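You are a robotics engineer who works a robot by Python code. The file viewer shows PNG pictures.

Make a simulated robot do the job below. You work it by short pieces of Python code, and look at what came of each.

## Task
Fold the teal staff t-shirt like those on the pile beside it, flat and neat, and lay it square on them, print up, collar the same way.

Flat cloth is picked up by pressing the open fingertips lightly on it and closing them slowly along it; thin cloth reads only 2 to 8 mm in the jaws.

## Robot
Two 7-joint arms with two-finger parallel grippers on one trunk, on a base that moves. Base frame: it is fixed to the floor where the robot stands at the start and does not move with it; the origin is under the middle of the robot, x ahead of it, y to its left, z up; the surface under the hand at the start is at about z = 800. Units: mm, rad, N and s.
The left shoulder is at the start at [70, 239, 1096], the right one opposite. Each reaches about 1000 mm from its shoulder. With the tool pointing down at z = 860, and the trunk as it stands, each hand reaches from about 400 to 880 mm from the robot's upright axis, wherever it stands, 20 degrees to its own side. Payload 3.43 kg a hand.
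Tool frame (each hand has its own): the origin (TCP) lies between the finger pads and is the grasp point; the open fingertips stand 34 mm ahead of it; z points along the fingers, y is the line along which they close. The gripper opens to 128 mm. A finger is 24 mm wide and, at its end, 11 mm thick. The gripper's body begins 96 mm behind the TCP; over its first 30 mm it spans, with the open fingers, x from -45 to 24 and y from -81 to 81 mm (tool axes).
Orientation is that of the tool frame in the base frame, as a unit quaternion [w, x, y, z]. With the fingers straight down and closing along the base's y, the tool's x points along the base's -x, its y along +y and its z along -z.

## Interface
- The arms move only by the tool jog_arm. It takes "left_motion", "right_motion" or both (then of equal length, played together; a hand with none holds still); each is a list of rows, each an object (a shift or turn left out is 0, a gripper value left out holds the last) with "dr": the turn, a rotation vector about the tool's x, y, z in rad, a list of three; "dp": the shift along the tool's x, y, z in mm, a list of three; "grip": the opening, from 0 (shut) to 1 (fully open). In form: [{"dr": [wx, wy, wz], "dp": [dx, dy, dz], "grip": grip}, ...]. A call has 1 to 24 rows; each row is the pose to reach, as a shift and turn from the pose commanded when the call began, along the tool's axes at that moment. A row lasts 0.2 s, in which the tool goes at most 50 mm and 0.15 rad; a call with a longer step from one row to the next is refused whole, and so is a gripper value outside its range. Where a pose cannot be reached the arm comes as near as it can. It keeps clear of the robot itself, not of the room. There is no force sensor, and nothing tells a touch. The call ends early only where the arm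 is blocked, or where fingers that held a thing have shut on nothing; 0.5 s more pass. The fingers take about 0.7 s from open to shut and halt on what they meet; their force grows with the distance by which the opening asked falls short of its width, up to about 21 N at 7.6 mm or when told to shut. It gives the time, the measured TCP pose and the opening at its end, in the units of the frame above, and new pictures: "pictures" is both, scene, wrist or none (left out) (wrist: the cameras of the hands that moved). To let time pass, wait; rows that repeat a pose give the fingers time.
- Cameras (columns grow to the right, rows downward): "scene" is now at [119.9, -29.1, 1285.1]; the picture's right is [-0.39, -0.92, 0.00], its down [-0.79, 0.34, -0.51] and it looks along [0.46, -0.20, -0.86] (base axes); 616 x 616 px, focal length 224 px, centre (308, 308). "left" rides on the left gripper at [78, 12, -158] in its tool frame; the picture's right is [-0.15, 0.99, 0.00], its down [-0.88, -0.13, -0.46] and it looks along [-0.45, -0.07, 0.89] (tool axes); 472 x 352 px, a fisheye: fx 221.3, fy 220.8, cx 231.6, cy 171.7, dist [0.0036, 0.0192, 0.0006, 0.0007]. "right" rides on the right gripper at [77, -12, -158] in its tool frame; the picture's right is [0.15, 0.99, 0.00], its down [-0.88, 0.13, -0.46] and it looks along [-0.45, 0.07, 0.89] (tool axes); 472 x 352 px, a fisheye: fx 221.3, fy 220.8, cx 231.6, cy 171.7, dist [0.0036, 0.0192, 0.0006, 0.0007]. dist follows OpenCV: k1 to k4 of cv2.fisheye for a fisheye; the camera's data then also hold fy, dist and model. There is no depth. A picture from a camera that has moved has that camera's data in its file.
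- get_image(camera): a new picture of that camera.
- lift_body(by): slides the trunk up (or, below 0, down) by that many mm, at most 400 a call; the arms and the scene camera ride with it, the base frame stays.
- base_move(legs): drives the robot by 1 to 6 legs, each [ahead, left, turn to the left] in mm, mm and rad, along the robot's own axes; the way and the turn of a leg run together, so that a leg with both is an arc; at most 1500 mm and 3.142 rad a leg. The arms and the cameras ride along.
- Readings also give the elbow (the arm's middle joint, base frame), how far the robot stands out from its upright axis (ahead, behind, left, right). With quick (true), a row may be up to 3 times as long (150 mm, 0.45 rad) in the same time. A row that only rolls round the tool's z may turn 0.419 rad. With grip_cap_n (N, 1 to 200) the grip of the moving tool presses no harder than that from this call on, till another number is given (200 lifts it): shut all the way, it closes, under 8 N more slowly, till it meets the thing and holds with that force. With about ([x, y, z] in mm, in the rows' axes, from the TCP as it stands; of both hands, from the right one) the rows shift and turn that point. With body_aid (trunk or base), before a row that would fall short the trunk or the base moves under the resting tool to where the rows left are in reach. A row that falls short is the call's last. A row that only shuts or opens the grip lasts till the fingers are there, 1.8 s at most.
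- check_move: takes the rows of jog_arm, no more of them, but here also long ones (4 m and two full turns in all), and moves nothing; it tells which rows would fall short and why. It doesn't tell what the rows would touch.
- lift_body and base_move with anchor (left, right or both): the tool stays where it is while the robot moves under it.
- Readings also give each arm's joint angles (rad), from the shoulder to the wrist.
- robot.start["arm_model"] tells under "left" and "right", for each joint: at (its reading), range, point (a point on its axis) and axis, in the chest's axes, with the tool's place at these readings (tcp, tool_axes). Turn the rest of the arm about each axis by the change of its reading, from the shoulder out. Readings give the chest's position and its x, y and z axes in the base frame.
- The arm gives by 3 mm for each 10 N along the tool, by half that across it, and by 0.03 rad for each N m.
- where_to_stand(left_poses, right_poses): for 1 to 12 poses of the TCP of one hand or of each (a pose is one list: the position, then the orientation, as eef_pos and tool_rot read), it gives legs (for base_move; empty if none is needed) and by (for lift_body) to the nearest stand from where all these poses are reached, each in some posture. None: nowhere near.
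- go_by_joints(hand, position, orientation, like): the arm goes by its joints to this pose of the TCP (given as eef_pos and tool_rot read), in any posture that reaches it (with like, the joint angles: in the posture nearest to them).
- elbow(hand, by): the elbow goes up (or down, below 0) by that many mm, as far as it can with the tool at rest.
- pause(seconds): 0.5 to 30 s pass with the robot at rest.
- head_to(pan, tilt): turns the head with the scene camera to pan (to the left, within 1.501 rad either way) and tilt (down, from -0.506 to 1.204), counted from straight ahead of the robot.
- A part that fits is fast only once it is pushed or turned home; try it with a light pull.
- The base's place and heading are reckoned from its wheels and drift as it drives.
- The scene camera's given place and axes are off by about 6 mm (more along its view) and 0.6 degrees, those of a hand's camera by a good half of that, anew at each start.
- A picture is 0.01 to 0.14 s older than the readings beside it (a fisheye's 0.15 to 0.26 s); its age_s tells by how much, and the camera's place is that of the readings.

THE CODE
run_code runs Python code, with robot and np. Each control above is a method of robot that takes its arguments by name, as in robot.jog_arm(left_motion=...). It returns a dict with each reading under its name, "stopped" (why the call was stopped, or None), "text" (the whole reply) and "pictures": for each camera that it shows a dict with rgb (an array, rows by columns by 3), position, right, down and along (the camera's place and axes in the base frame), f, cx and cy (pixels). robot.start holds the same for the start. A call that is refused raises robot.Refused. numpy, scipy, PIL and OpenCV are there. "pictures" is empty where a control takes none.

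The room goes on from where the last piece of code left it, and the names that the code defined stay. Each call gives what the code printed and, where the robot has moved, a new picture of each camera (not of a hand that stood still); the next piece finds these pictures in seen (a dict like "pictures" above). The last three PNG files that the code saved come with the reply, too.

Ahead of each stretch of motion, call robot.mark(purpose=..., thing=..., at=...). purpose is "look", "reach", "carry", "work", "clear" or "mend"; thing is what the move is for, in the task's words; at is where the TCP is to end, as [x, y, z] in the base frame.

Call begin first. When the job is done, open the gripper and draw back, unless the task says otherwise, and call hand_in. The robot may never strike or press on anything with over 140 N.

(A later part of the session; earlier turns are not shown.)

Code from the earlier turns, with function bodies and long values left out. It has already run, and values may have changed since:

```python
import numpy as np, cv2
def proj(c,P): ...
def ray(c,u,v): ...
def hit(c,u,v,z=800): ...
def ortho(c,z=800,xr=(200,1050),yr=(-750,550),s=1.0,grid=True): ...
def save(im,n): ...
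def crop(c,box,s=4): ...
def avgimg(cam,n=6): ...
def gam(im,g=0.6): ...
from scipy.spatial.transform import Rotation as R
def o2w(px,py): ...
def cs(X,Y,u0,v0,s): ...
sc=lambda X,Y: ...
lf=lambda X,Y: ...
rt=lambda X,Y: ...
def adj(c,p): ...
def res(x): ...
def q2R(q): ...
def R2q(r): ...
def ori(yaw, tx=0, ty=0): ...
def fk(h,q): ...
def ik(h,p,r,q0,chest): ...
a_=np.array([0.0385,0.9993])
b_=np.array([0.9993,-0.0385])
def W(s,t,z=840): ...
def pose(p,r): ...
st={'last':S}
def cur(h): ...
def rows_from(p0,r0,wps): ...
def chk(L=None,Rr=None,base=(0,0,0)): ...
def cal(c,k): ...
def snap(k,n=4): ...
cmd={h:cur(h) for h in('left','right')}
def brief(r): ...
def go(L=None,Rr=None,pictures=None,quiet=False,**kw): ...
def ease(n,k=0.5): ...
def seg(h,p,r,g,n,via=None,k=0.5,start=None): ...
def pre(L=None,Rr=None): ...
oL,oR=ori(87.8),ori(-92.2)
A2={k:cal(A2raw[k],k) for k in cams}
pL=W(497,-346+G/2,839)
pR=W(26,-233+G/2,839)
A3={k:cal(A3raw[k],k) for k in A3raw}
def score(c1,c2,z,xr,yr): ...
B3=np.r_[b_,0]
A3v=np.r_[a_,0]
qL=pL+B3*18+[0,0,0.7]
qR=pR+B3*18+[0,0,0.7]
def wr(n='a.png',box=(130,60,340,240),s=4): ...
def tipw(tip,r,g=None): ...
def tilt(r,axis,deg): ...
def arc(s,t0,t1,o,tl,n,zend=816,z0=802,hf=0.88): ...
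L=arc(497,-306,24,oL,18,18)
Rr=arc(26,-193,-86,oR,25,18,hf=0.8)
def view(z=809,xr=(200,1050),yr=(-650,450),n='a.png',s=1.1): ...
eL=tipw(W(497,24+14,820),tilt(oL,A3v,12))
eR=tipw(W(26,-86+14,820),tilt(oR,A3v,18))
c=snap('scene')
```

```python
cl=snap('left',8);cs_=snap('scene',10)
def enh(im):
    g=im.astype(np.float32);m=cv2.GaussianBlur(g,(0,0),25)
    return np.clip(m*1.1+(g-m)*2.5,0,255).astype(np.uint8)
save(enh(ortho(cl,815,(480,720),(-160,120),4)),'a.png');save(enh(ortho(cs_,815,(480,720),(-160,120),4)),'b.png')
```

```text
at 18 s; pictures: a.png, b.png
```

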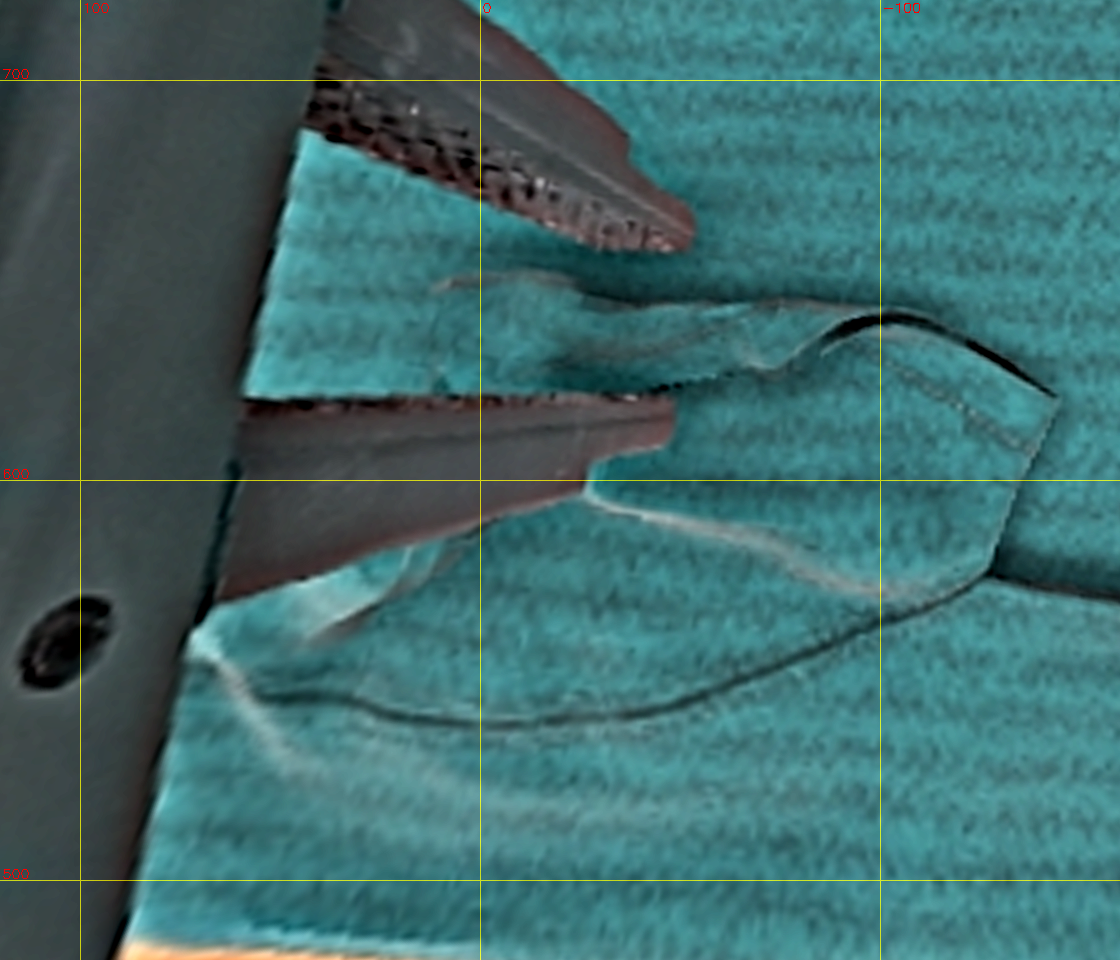

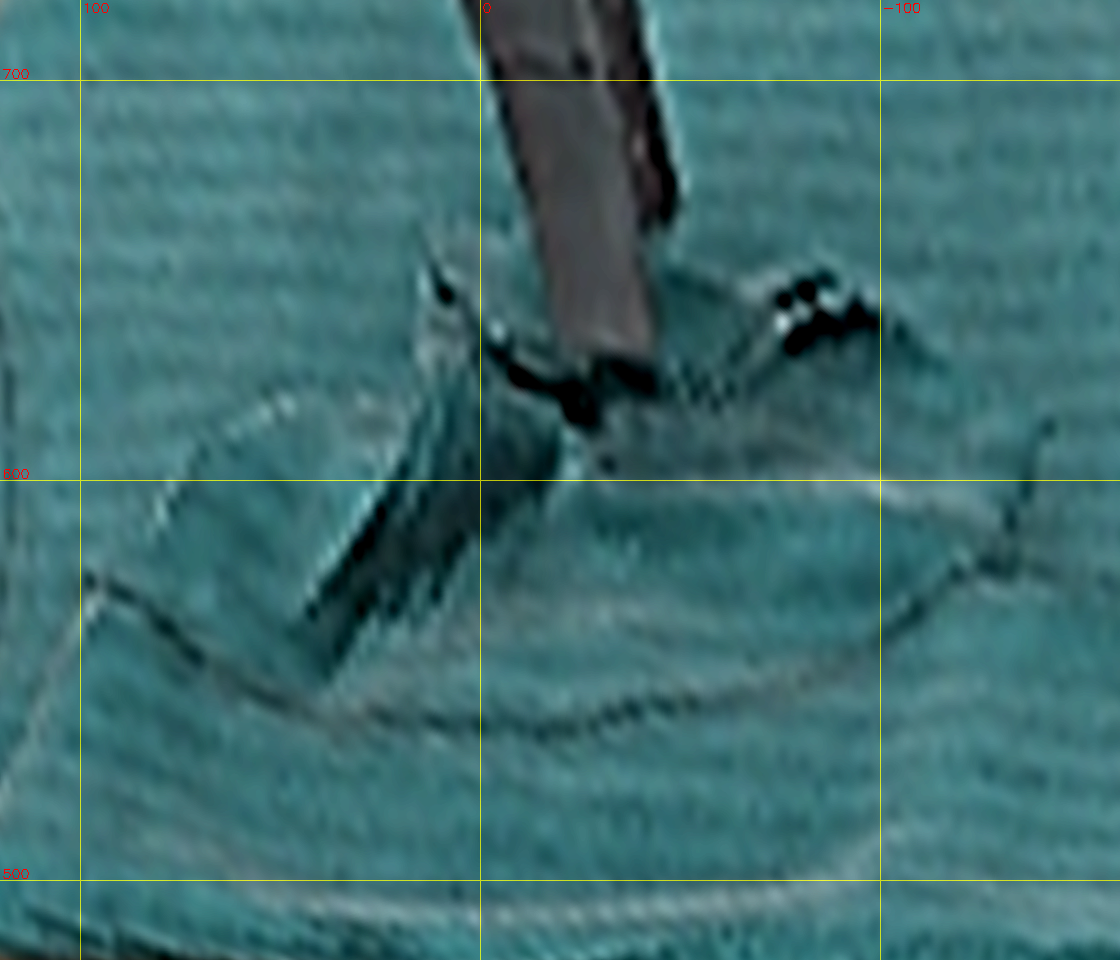

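```python
def path(pts,o,g=None,axis=None):
    return [tipw(W(s,t,z),tilt(o,A3v if axis is None else axis,tl),g) for s,t,z,tl in pts]
L=path([(499,44,816,8),(501,54,814,4),(504,68,814,1),(507,83,814,0),(510,98,815,0),(512,110,820,-2),(512,118,838,-5),(512,122,865,-7),(512,124,885,-8)],oL)
Rr=path([(26,-66,822,15),(26,-56,825,12),(26,-44,828,9),(26,-30,832,6),(26,-16,838,3),(26,-4,848,1),(26,6,862,0),(26,12,876,0),(26,15,885,0)],oR)
print(pre(L,Rr))
robot.mark(purpose="work",thing="teal staff t-shirt, smooth the near sleeve",at=[float(v) for v in L[-1][0]])
r=go(L,Rr)
c=view();save(gam(crop(c,(80,130,400,350),4),0.8),'b.png')
```

```text
every row is in reach
t 20.1 stopped None
  left [720.7 -25.8 919.1] err [-0.8  1.4  0.4] [ 0.     0.002 -0.   ] gap 33.8 [1.74, 0.197, -1.836, 0.747, -1.354, 1.407, -1.082]
  right [ 598.7 -507.3  919.4] err [0.1 1.5 0.4] [0.    0.003 0.001] gap 34.2 [1.908, 0.672, -2.019, 1.312, -1.257, 1.417, -0.972]
  chest [-111.0, -176.8, 1095.7]
at 20 s; pictures: scene, right, left, a.png, b.png
```

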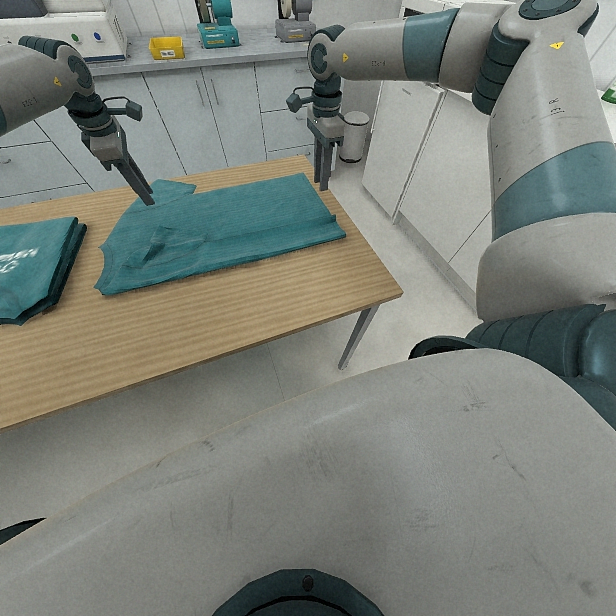

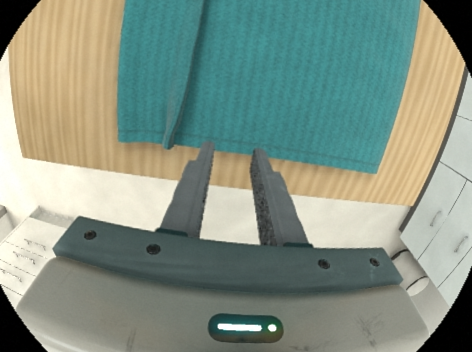

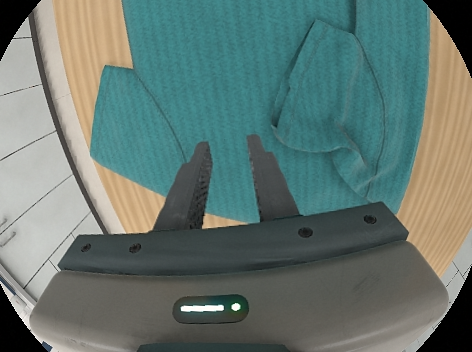

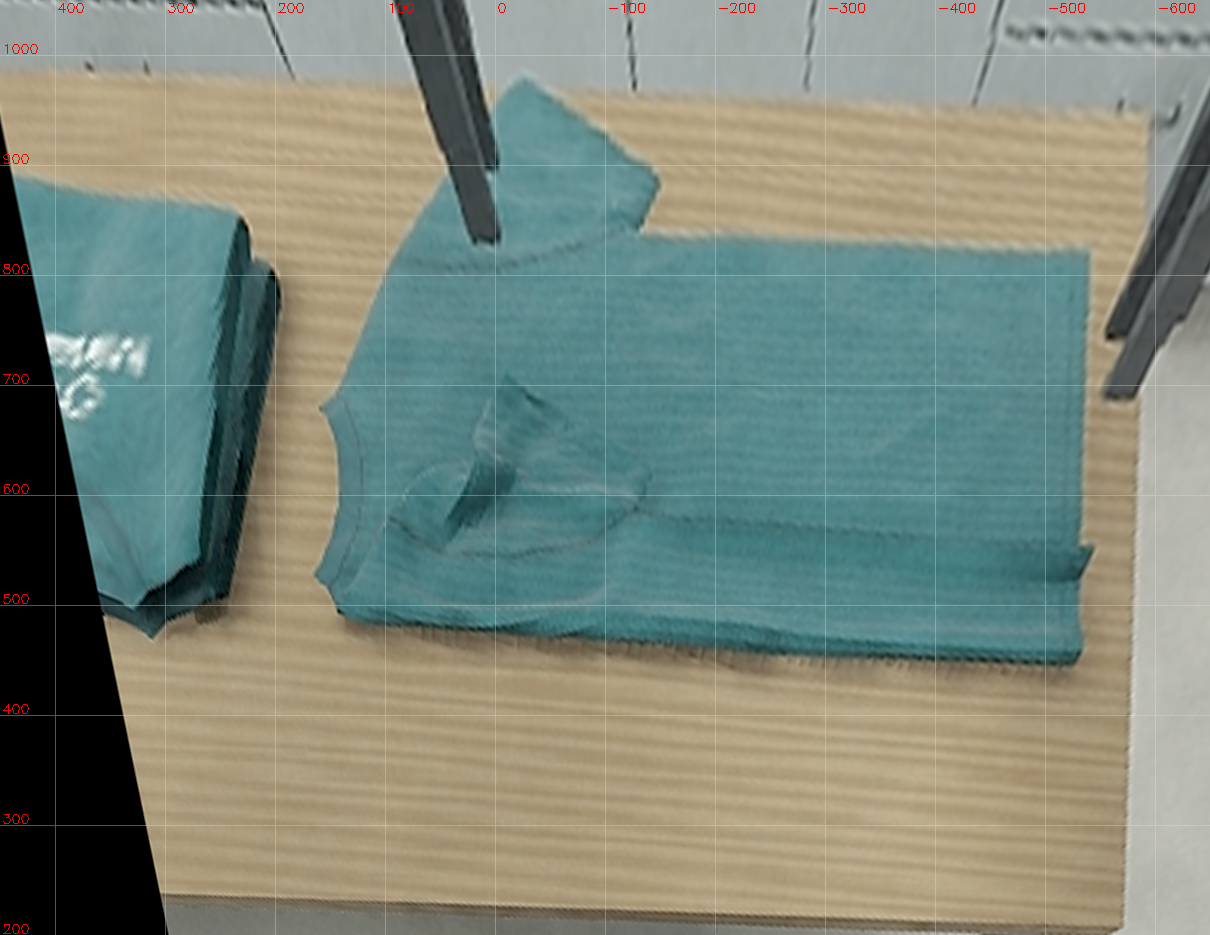

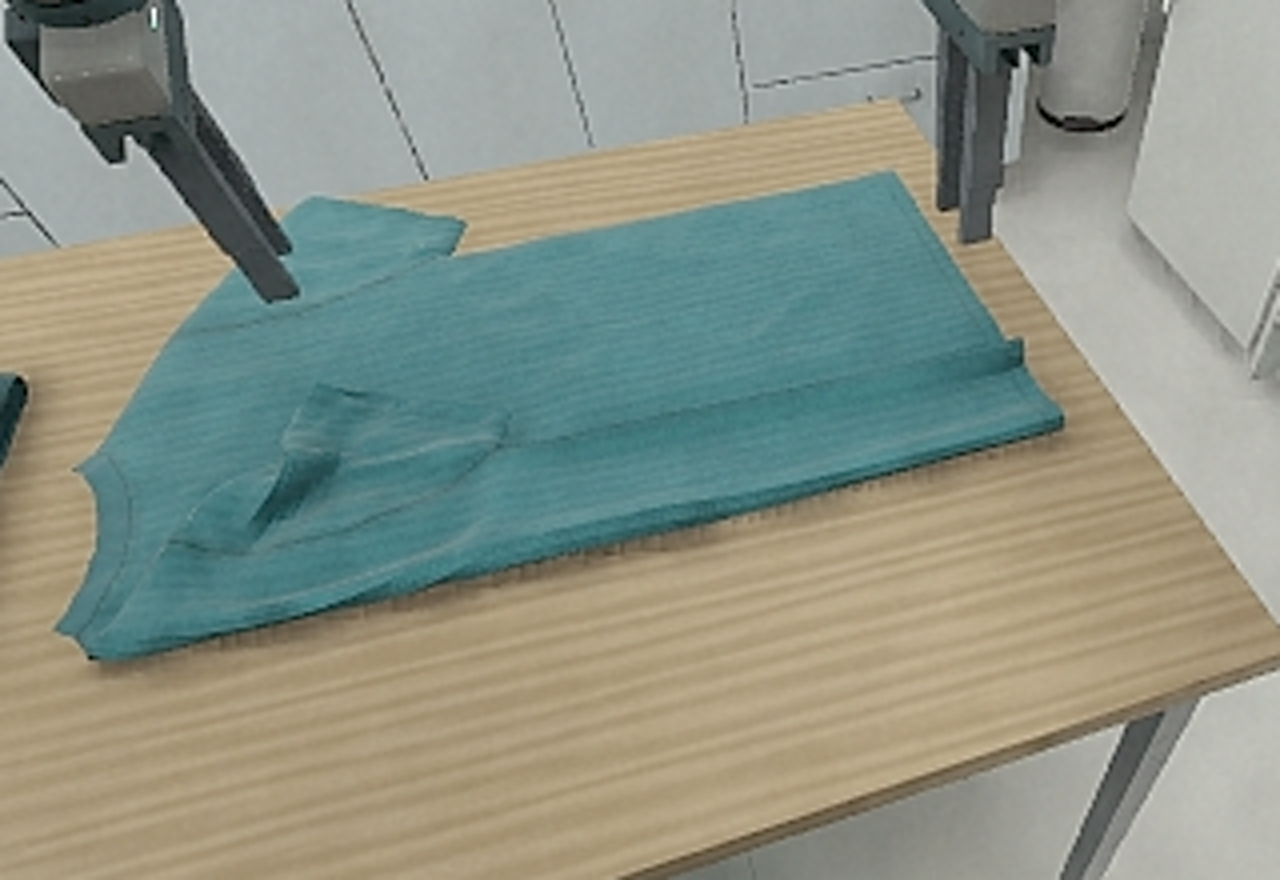

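```python
save(np.vstack([gam(crop(A2['left'],(250,0,472,125),5),0.5),gam(crop(A3['left'],(250,0,472,125),5),0.5)]),'a.png')
save(np.vstack([gam(crop(A2['right'],(0,0,150,100),6),0.5),gam(crop(A3['right'],(0,0,150,100),6),0.5)]),'b.png')
print(A2['left']['position'],A3['left']['position'],A2['right']['position'])
for uv in((352,62),(348,2),(310,107),(360,100),(387,67),(430,78),(470,90)):
    print(uv,ray(A2['left'],*uv),hit(A2['left'],*uv,280).round(),hit(A2['left'],*uv,800).round())
```

```text
[ 260.653  -99.992 1042.008] [262.753 -99.892 996.808] [ 362.299 -418.534 1043.467]
(352, 62) [-0.497  0.029 -0.867] [-176.  -74.  280.] [122. -92. 800.]
(348, 2) [-0.497 -0.218 -0.84 ] [-191. -298.  280.] [ 117. -163.  800.]
(310, 107) [-0.308  0.216 -0.927] [  8.  78. 280.] [180. -44. 800.]
(360, 100) [-0.511  0.189 -0.839] [-203.   72.  280.] [113. -46. 800.]
(387, 67) [-0.618  0.049 -0.785] [-339.  -53.  280.] [ 70. -85. 800.]
(430, 78) [-0.745  0.081 -0.663] [-596.   -7.  280.] [-11. -71. 800.]
(470, 90) [-0.839  0.104 -0.534] [-935.   49.  280.] [-119.  -53.  800.]
at 20 s; pictures: a.png, b.png
```

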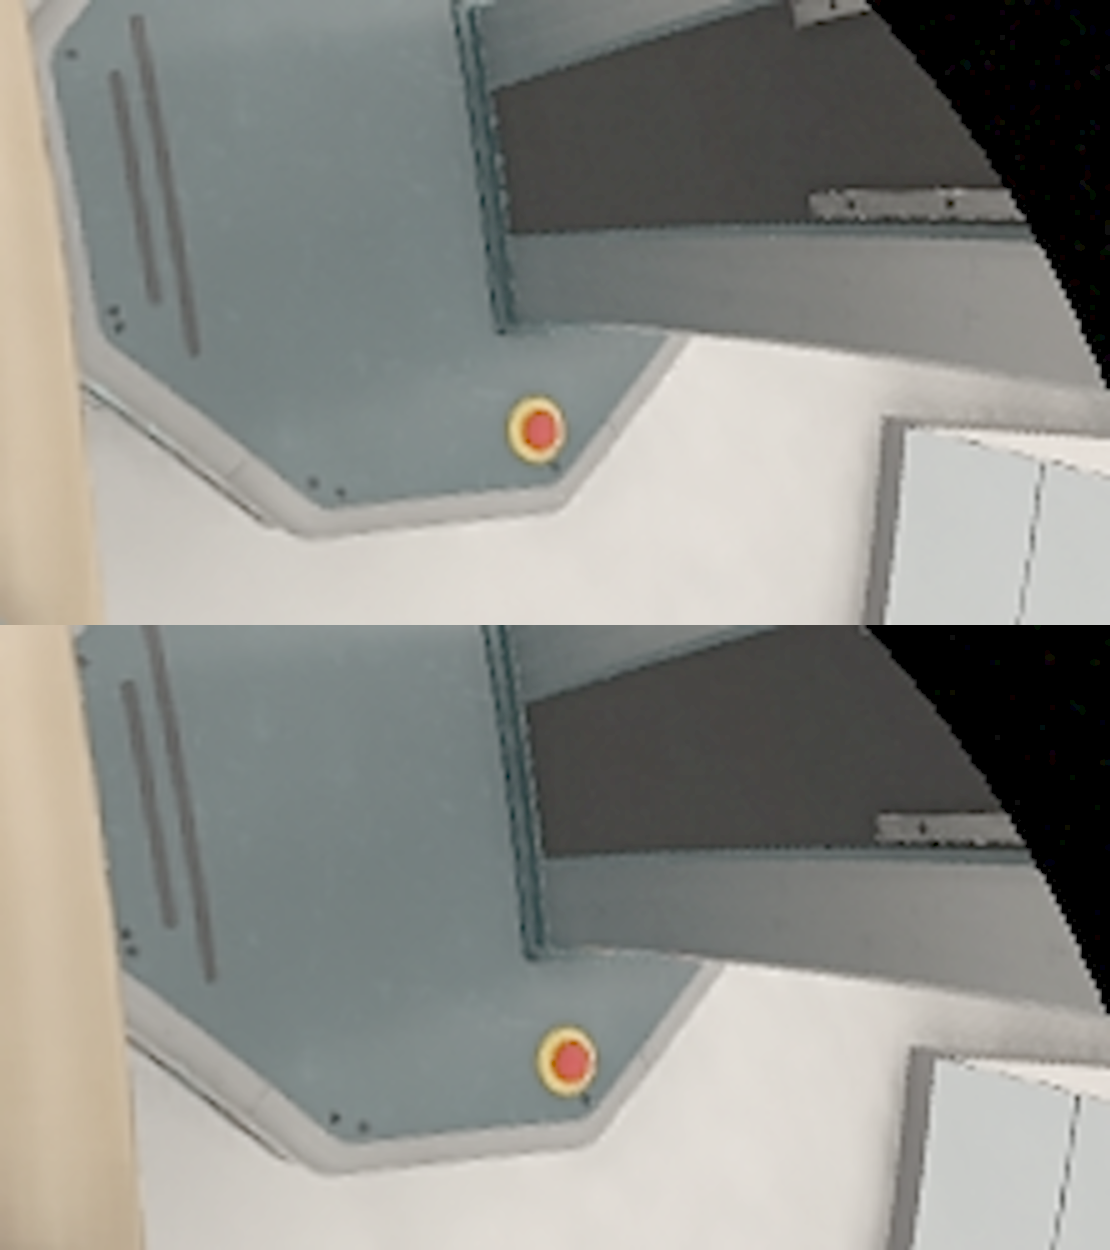

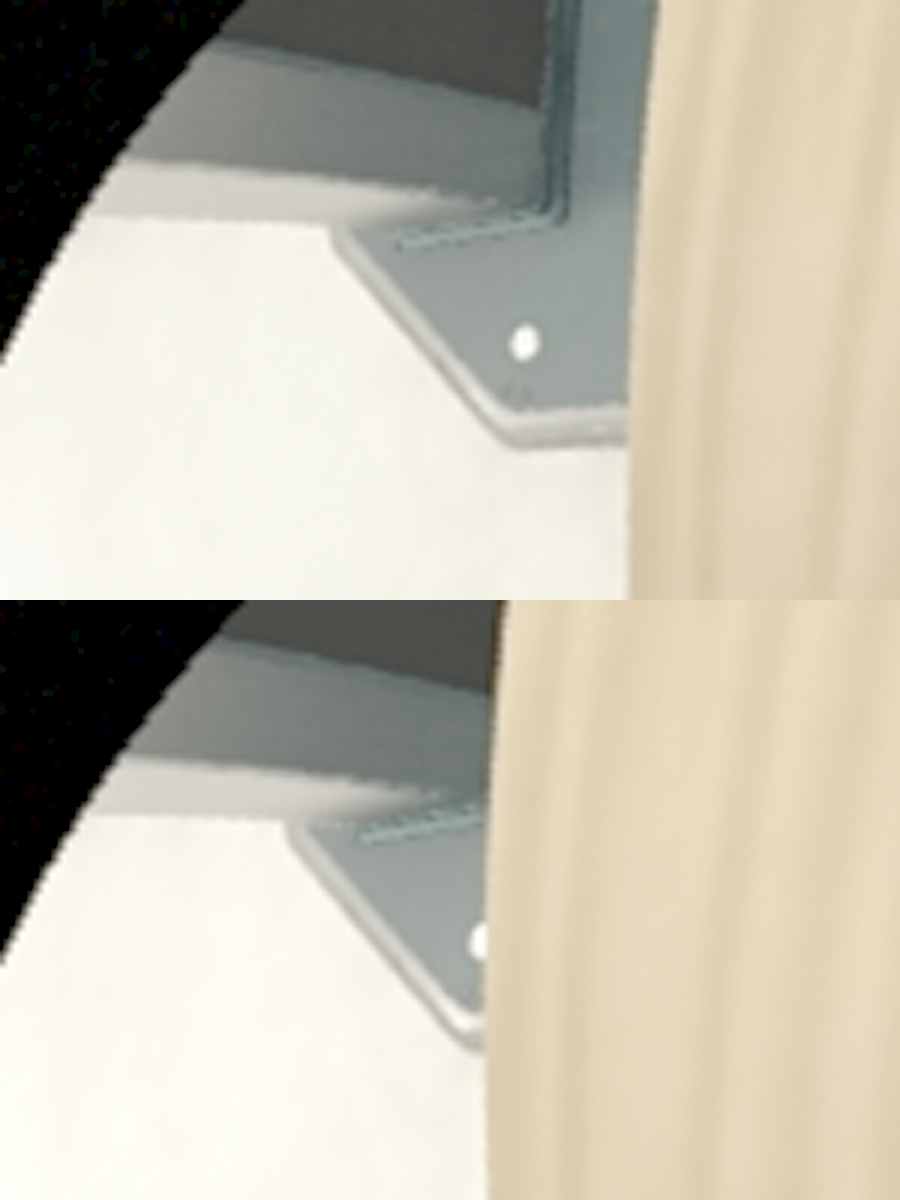

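```python
def chk2(L,Rr,base):
    b=np.array(list(base)+[0]*(3-len(base)),float)-np.r_[st['last']['robot x, y, heading'][:2],0]
    return chk(L,Rr,b)
o0=ori(-2.2)
def T(s,t,z,o,tl=0,ax=None): return tipw(W(s,t,z),tilt(o,B3 if ax is None else ax,tl))
for base in((115,-178),(135,-178),(135,-130)):
    print(base,'far',chk2([T(500,328,802,oL),T(500,140,960,oL),T(500,-30,816,oL,-15,A3v),T(500,-110,816,oL)],[T(26,215,802,oR),T(26,135,860,oR),T(26,80,816,oR,-25,A3v),T(26,0,816,oR)],base))
    near=[T(500,-110,900,o0),T(30,-108,880,o0),T(30,-108,802,o0),T(345,-108,1060,o0),T(640,-108,825,o0),T(700,-108,825,o0),T(370,-108,810,o0)]
    far=[T(26,110,900,o0),T(30,104,880,o0),T(30,104,802,o0),T(345,104,1060,o0),T(640,104,825,o0),T(700,104,825,o0),T(370,104,810,o0)]
    print('  L near',chk2(near,far,base))
    near[0]=T(26,-108,900,o0);far[0]=T(500,104,900,o0)
    print('  L far',chk2(far,near,base))
```

```text
(115, -178) far every row is in reach
  L near left hand would fall short: row 2, 3 (row 2: the arm would meet the robot's body; short by 41.0 mm and 0.0 rad; another posture of the arm reaches the last pose; with body_aid the robot looks for a place from which the rows are in reach)
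right hand would fall short: row 5, 6, 7 (row 5: joint 2 at its end (1 is at the shoulder); short by 13.0 mm and 0.0 rad; another posture of the arm reaches the last pose; with body_aid the robot looks for a place from which the rows are in reach)
  L far left hand would fall short: row 2, 3, 4 (row 2: joint 2 at its end (1 is at the shoulder); short by 58.0 mm and 0.0 rad; another posture of the arm reaches the last pose; with body_aid the robot looks for a place from which the rows are in reach)
right hand would fall short: row 2, 3, 4, 6, 7 (row 2: joint 4 at its end (1 is at the shoulder); short by 7.0 mm and 0.0 rad; another posture of the arm reaches the last pose; with body_aid the robot looks for a place from which the rows are in reach)
(135, -178) far left hand would fall short: row 4 (row 4: joint 4 at its end (1 is at the shoulder); short by 50.0 mm and 0.175 rad; the last pose is in reach with the trunk moved by -100.0 mm; with body_aid the robot looks for a place from which the rows are in reach)
  L near left hand would fall short: row 2, 3, 4, 5, 6, 7 (row 2: joint 2 at its end (1 is at the shoulder); short by 46.0 mm and 0.0 rad; another posture of the arm reaches the last pose; with body_aid the robot looks for a place from which the rows are in reach)
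right hand would fall short: row 5, 6, 7 (row 5: joint 2 at its end (1 is at the shoulder); short by 3.0 mm and 0.0 rad; another posture of the arm reaches the last pose; with body_aid the robot looks for a place from which the rows are in reach)
  L far left hand would fall short: row 2, 3, 4 (row 2: joint 2 at its end (1 is at the shoulder); short by 50.0 mm and 0.0 rad; another posture of the arm reaches the last pose; with body_aid the robot looks for a place from which the rows are in reach)
right hand would fall short: row 1, 2, 3, 4, 6, 7 (row 1: joint 4 at its end (1 is at the shoulder); short by 19.0 mm and 0.07 rad; another posture of the arm reaches the last pose; with body_aid the robot looks for a place from which the rows are in reach)
(135, -130) far every row is in reach
  L near left hand would fall short: row 2, 3, 4, 5, 6, 7 (row 2: joint 2 at its end (1 is at the shoulder); short by 93.0 mm and 0.0 rad; another posture of the arm reaches the last pose; with body_aid the robot looks for a place from which the rows are in reach)
right hand would fall short: row 6 (row 6: joint 2 at its end (1 is at the shoulder); short by 14.0 mm and 0.0 rad; another posture of the arm reaches the last pose; with body_aid the robot looks for a place from which the rows are in reach)
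  L far left hand would fall short: row 2, 3, 4 (row 2: joint 2 at its end (1 is at the shoulder); short by 99.0 mm and 0.0 rad; another posture of the arm reaches the last pose; with body_aid the robot looks for a place from which the rows are in reach)
right hand would fall short: row 2, 3, 4, 6 (row 2: joint 4 at its end (1 is at the shoulder); short by 11.0 mm and 0.0 rad; another posture of the arm reaches the last pose; with body_aid the robot looks for a place from which the rows are in reach)
at 20 s; pictures: scene
```

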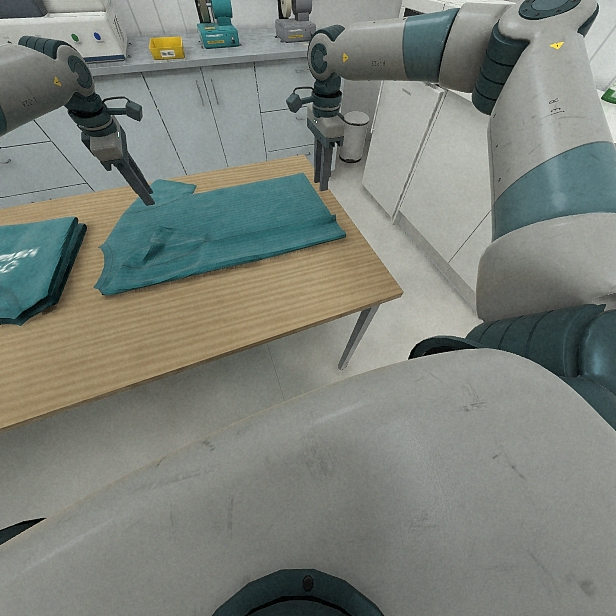

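```python
def drive(legs,**kw):
    r0=st['last'];b0=np.array(r0['robot x, y, heading'],float);off={}
    for h in('left','right'):
        p,q=cur(h);off[h]=(cmd[h][0]-p,cmd[h][1]*q.inv())
    r=robot.base_move(legs=legs,**kw);st['last']=r
    for h in('left','right'):
        p,q=cur(h);cmd[h]=(p+off[h][0],off[h][1]*q)
    print(r['robot x, y, heading']);brief(r);return r
robot.mark(purpose="reach",thing="teal staff t-shirt, far sleeve and hem corner",at=[float(v) for v in W(505,328)])
r=drive([[238,10,0]])
c=view(806)
cl=snap('left');cr=snap('right')
save(ortho(cl,806,(750,1050),(-200,150),3),'b.png');save(ortho(cr,806,(650,950),(-620,-300),3),'c.png')
```

```text
[122.7, -164.6, 0.005]
t 22.9 stopped None
  left [958.9 -13.4 919.5] err [-0.8  1.4  0.4] [ 0.     0.002 -0.   ] gap 33.8 [1.74, 0.197, -1.836, 0.749, -1.354, 1.408, -1.08]
  right [ 838.  -495.3  920.4] err [0.1 1.5 0.4] [0.    0.003 0.001] gap 34.2 [1.909, 0.672, -2.019, 1.312, -1.257, 1.417, -0.972]
  chest [127.7, -165.9, 1095.7]
at 23 s; pictures: scene, right, left, a.png, b.png, c.png
```

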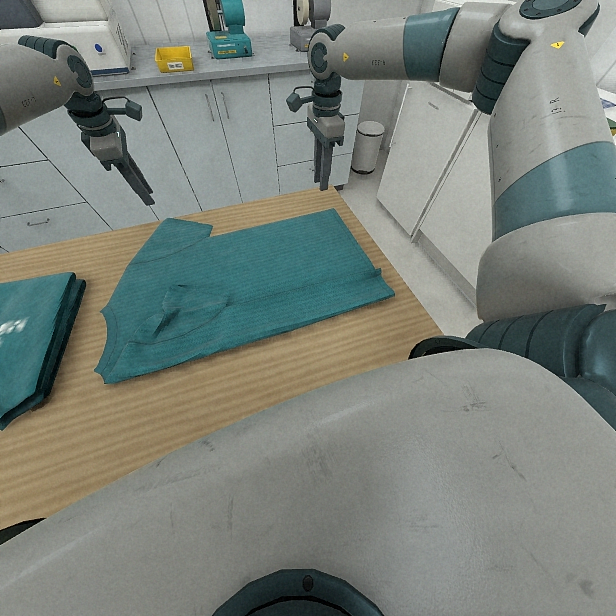

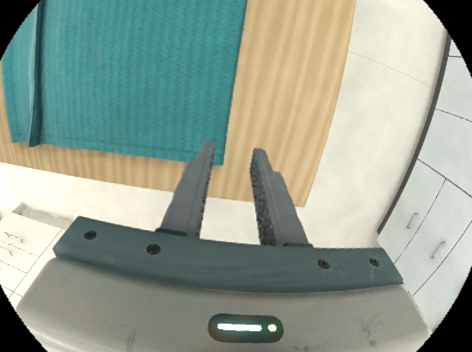

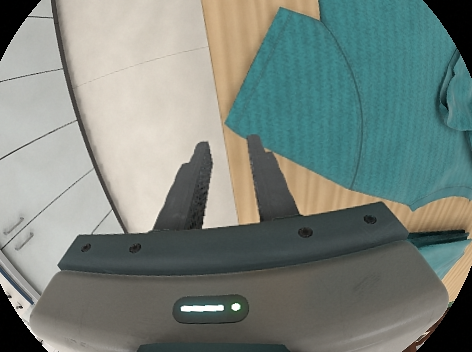

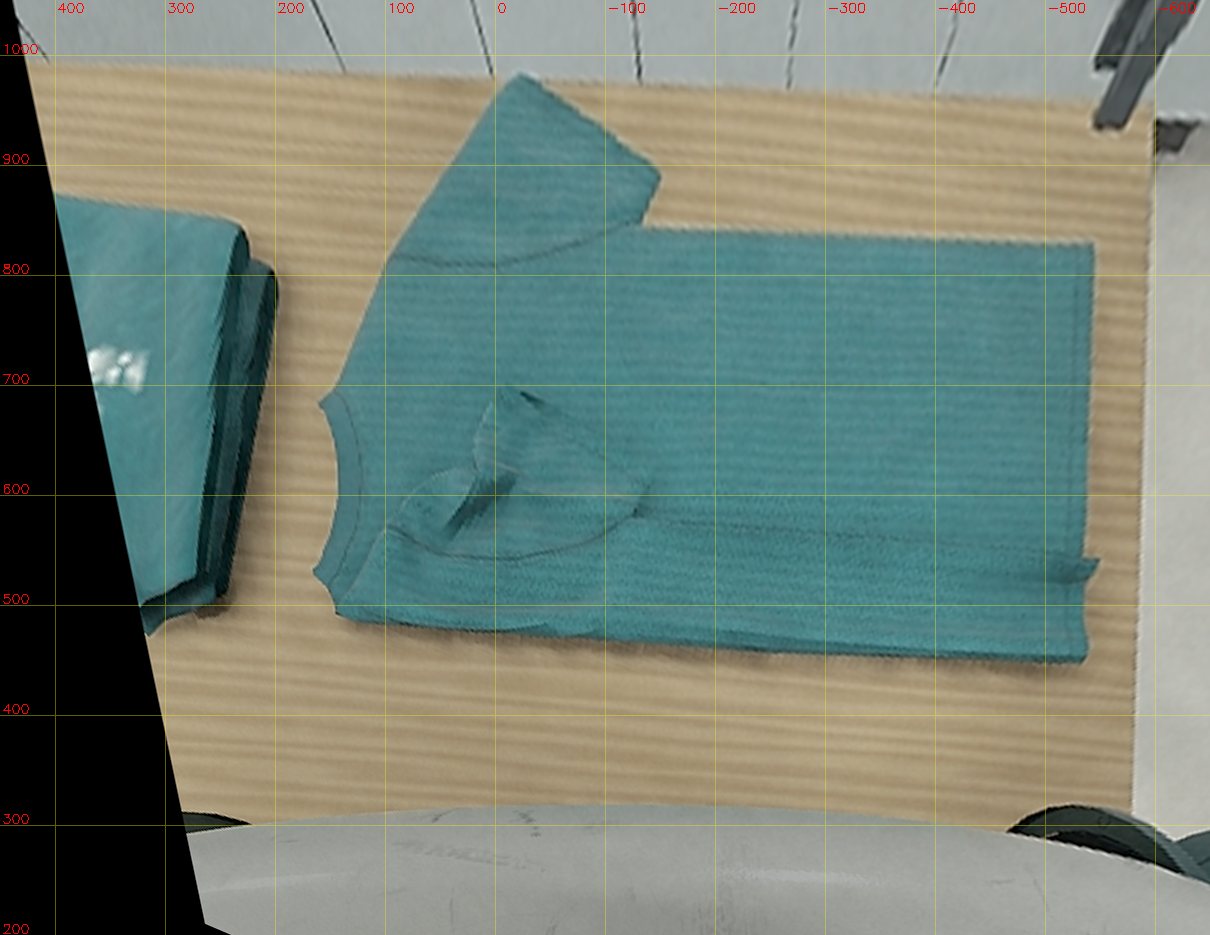

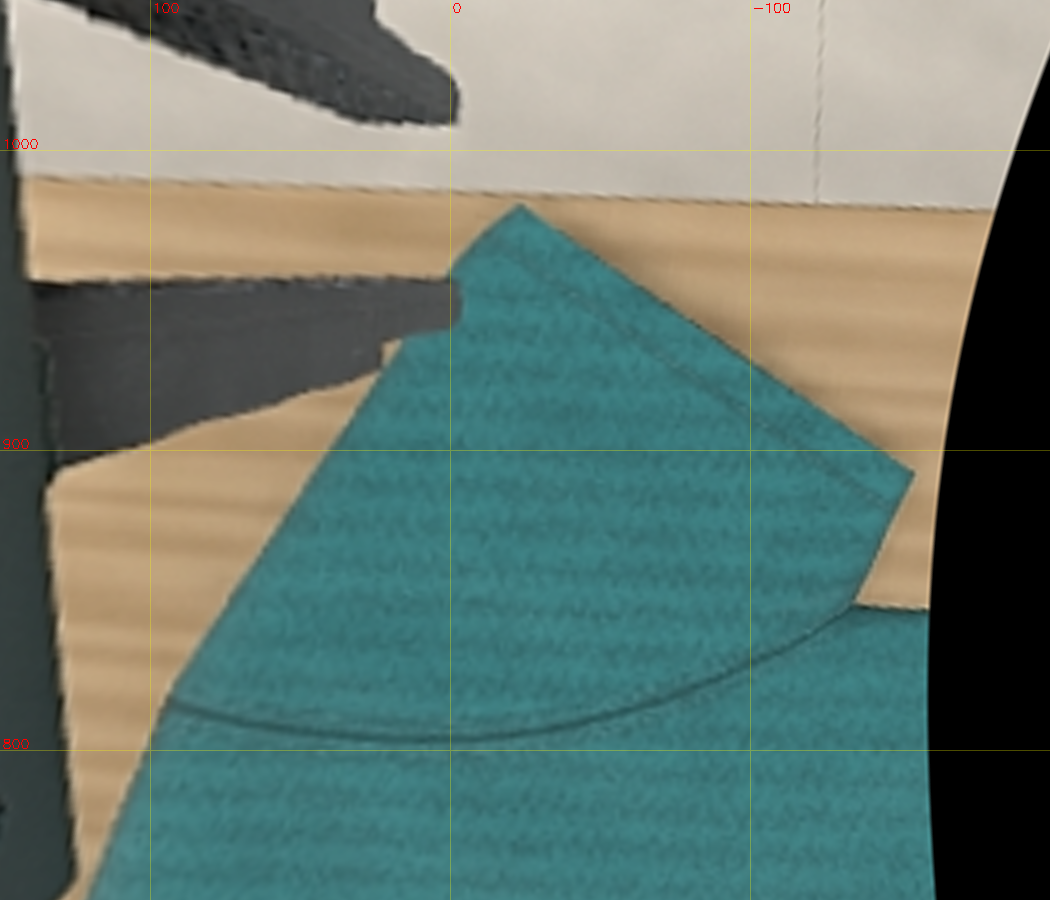

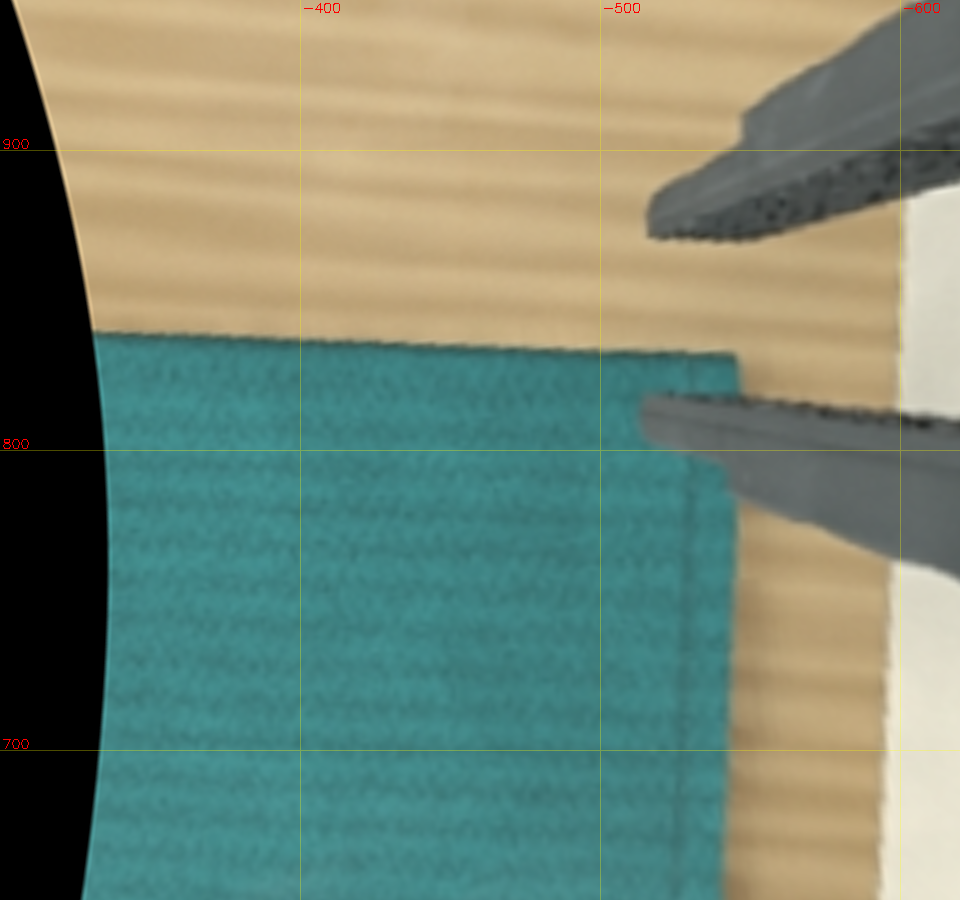

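```python
pL=W(506,342,834);pR=W(21,224,833)
robot.mark(purpose="reach",thing="teal staff t-shirt, far sleeve and hem corner",at=[float(v) for v in pL])
L=seg('left',pL,oL,38/128,8,via=pL+[0,0,45],k=1);Rr=seg('right',pR,oR,37/128,8,via=pR+[0,0,45],k=1)
print(pre(L,Rr));r=go(L,Rr);wr()
```

```text
every row is in reach
t 24.8 stopped None
  left [943.4 -40.9 836.5] err [-0.4  0.8  2.5] [ 0.006 -0.    -0.002] gap 36.8 [1.607, 0.075, -1.836, 0.545, -1.33, 1.456, -1.159]
  right [ 807.2 -520.2  835.8] err [-0.1  1.6  2.8] [ 0.     0.003 -0.002] gap 37.0 [1.812, 0.77, -2.046, 1.443, -1.354, 1.292, -0.927]
  chest [127.1, -166.1, 1096.0]
at 25 s; pictures: scene, right, left, a.png
```

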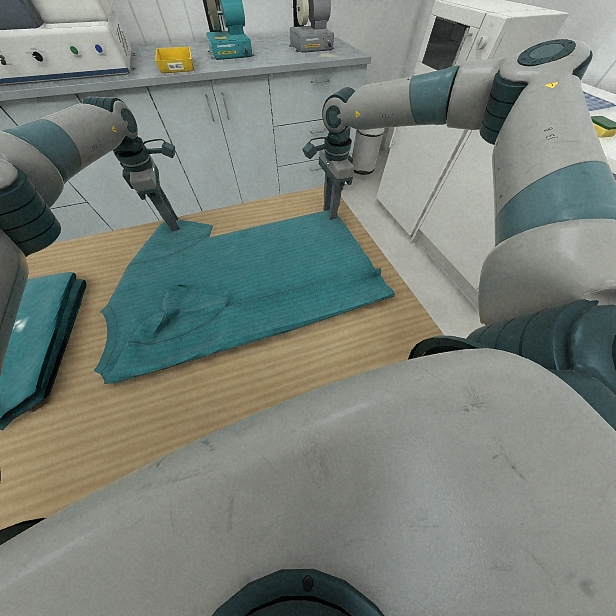

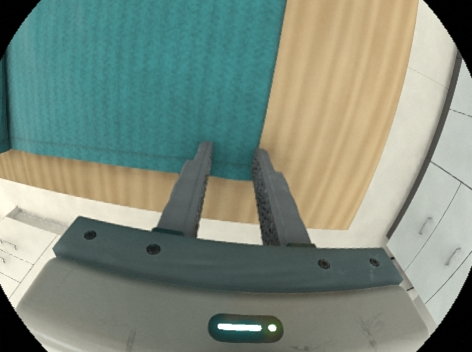

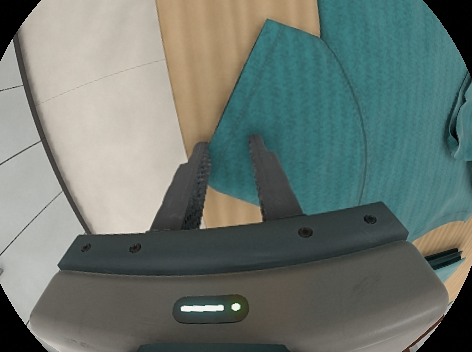

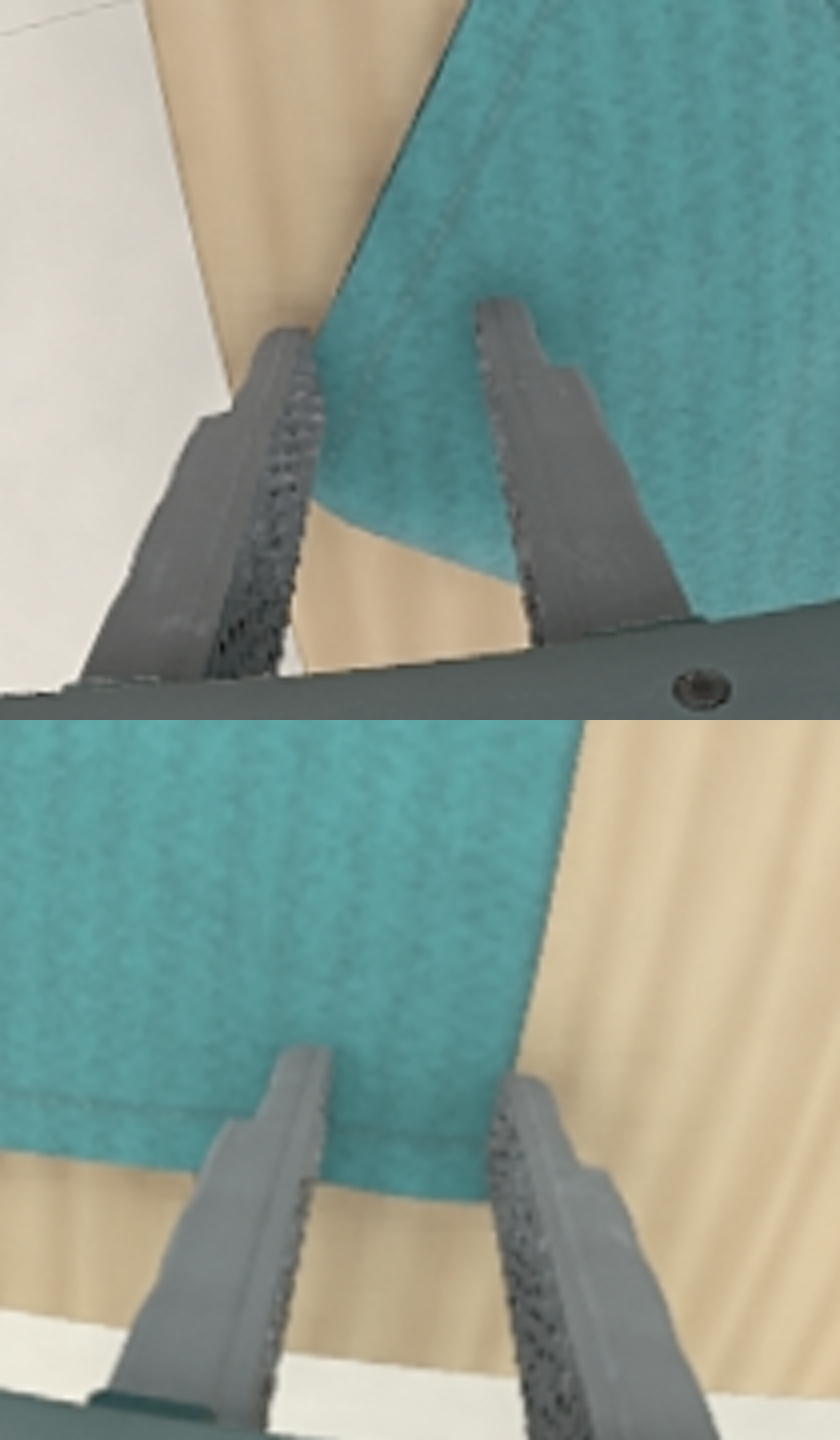

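```python
qL=pL-B3*15+[0,0,0.2];qR=pR-B3*15+[0,0,0.0]
robot.mark(purpose="work",thing="teal staff t-shirt, pinch far sleeve and hem corner",at=[float(v) for v in qL])
L=seg('left',qL,oL,0,7,k=0);Rr=seg('right',qR,oR,0,7,k=0)
r=go(L+[L[-1]],Rr+[Rr[-1]]);wr()
```

```text
t 26.9 stopped None
  left [928.6 -40.  836.4] err [-0.3  1.1  2.2] [ 0.007  0.004 -0.002] gap 5.2 [1.627, 0.145, -1.84, 0.717, -1.339, 1.431, -1.063]
  right [ 793.5 -519.3  835.9] err [1.2 2.  2.9] [-0.007  0.004 -0.002] gap 7.0 [1.836, 0.794, -2.072, 1.51, -1.363, 1.271, -0.89]
  chest [127.0, -165.9, 1095.7]
at 27 s; pictures: scene, right, left, a.png
```

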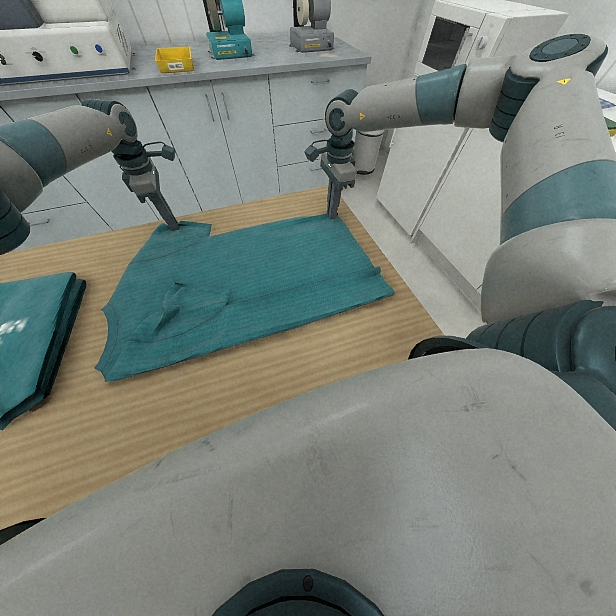

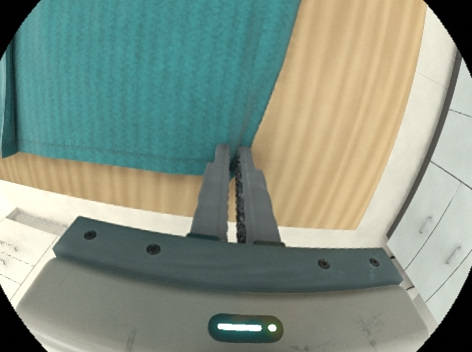

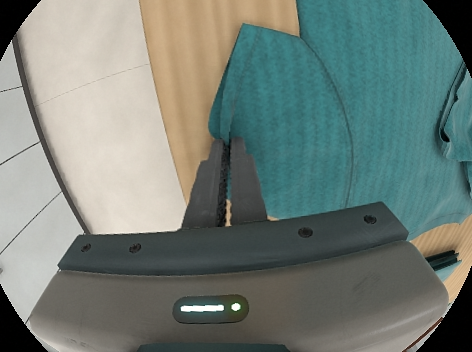

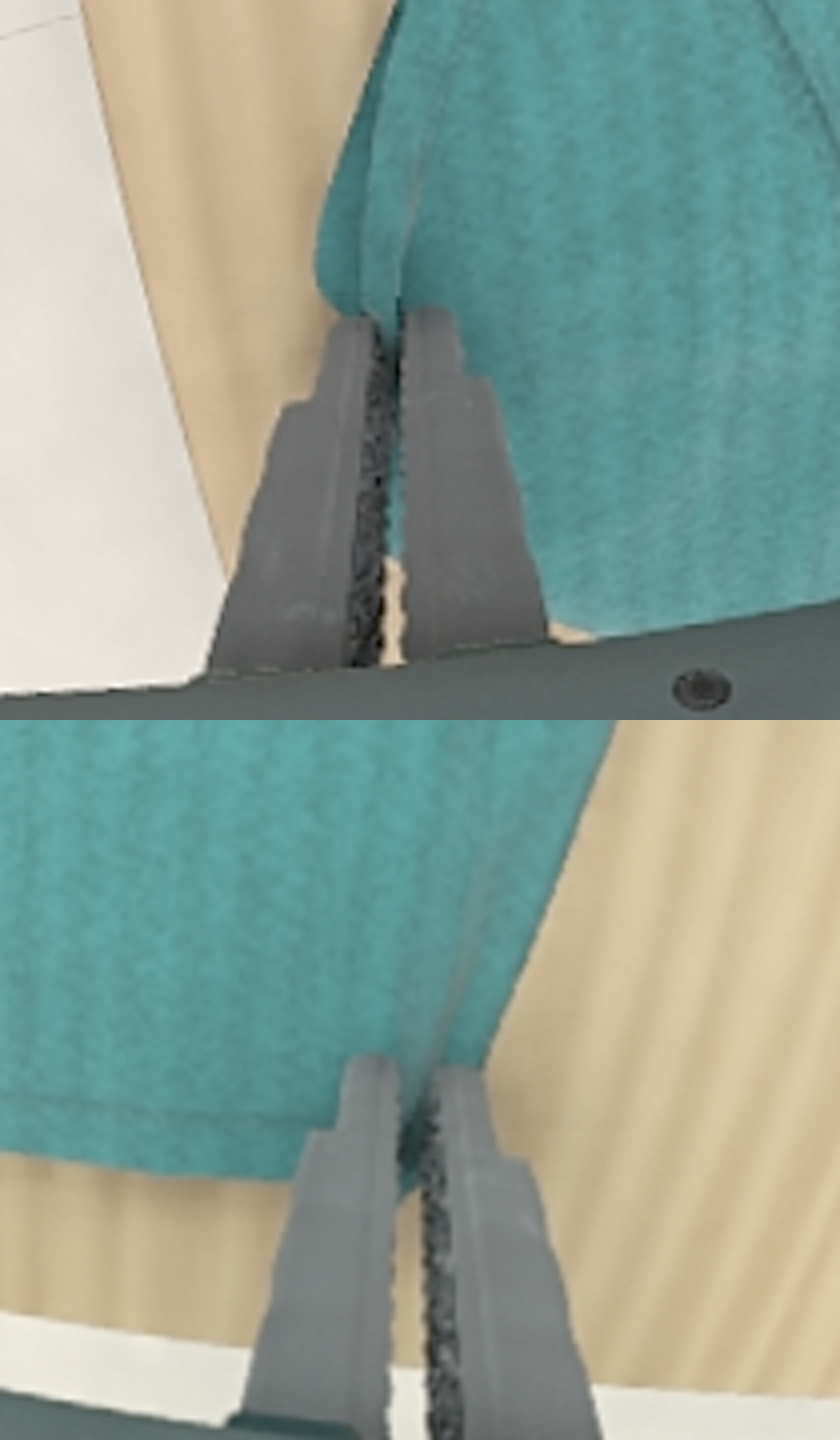

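```python
L=arc(506,327,-34,oL,-18,18,zend=830,hf=0.9);Rr=arc(21,209,65,oR,-25,18,zend=816,hf=0.8)
print(pre(L,Rr))
robot.mark(purpose="work",thing="teal staff t-shirt, fold far side in",at=[float(v) for v in L[-1][0]])
r=go(L,Rr)
c=view(808);save(gam(crop(c,(80,180,420,400),4),0.8),'b.png')
```

```text
left hand would fall short: row 18 (row 18: joint 4 at its end (1 is at the shoulder); short by 14.0 mm and 0.017 rad; the last pose is in reach with the trunk moved by 50.0 mm; with body_aid the robot looks for a place from which the rows are in reach)
t 34.8 stopped None
  left [559.2 -26.2 874.9] err [ 1.6  0.6 12.6] [-0.013 -0.003  0.002] gap 3.5 [1.913, 0.595, -1.944, 2.515, -1.847, 1.332, 0.332]
  right [ 633.7 -513.1  847. ] err [-0.3  2.1  0.2] [-0.     0.003 -0.   ] gap 6.8 [1.963, 1.201, -2.161, 2.382, -2.075, 1.18, -0.241]
  chest [125.9, -165.9, 1096.4]
at 35 s; pictures: scene, right, left, a.png, b.png
```

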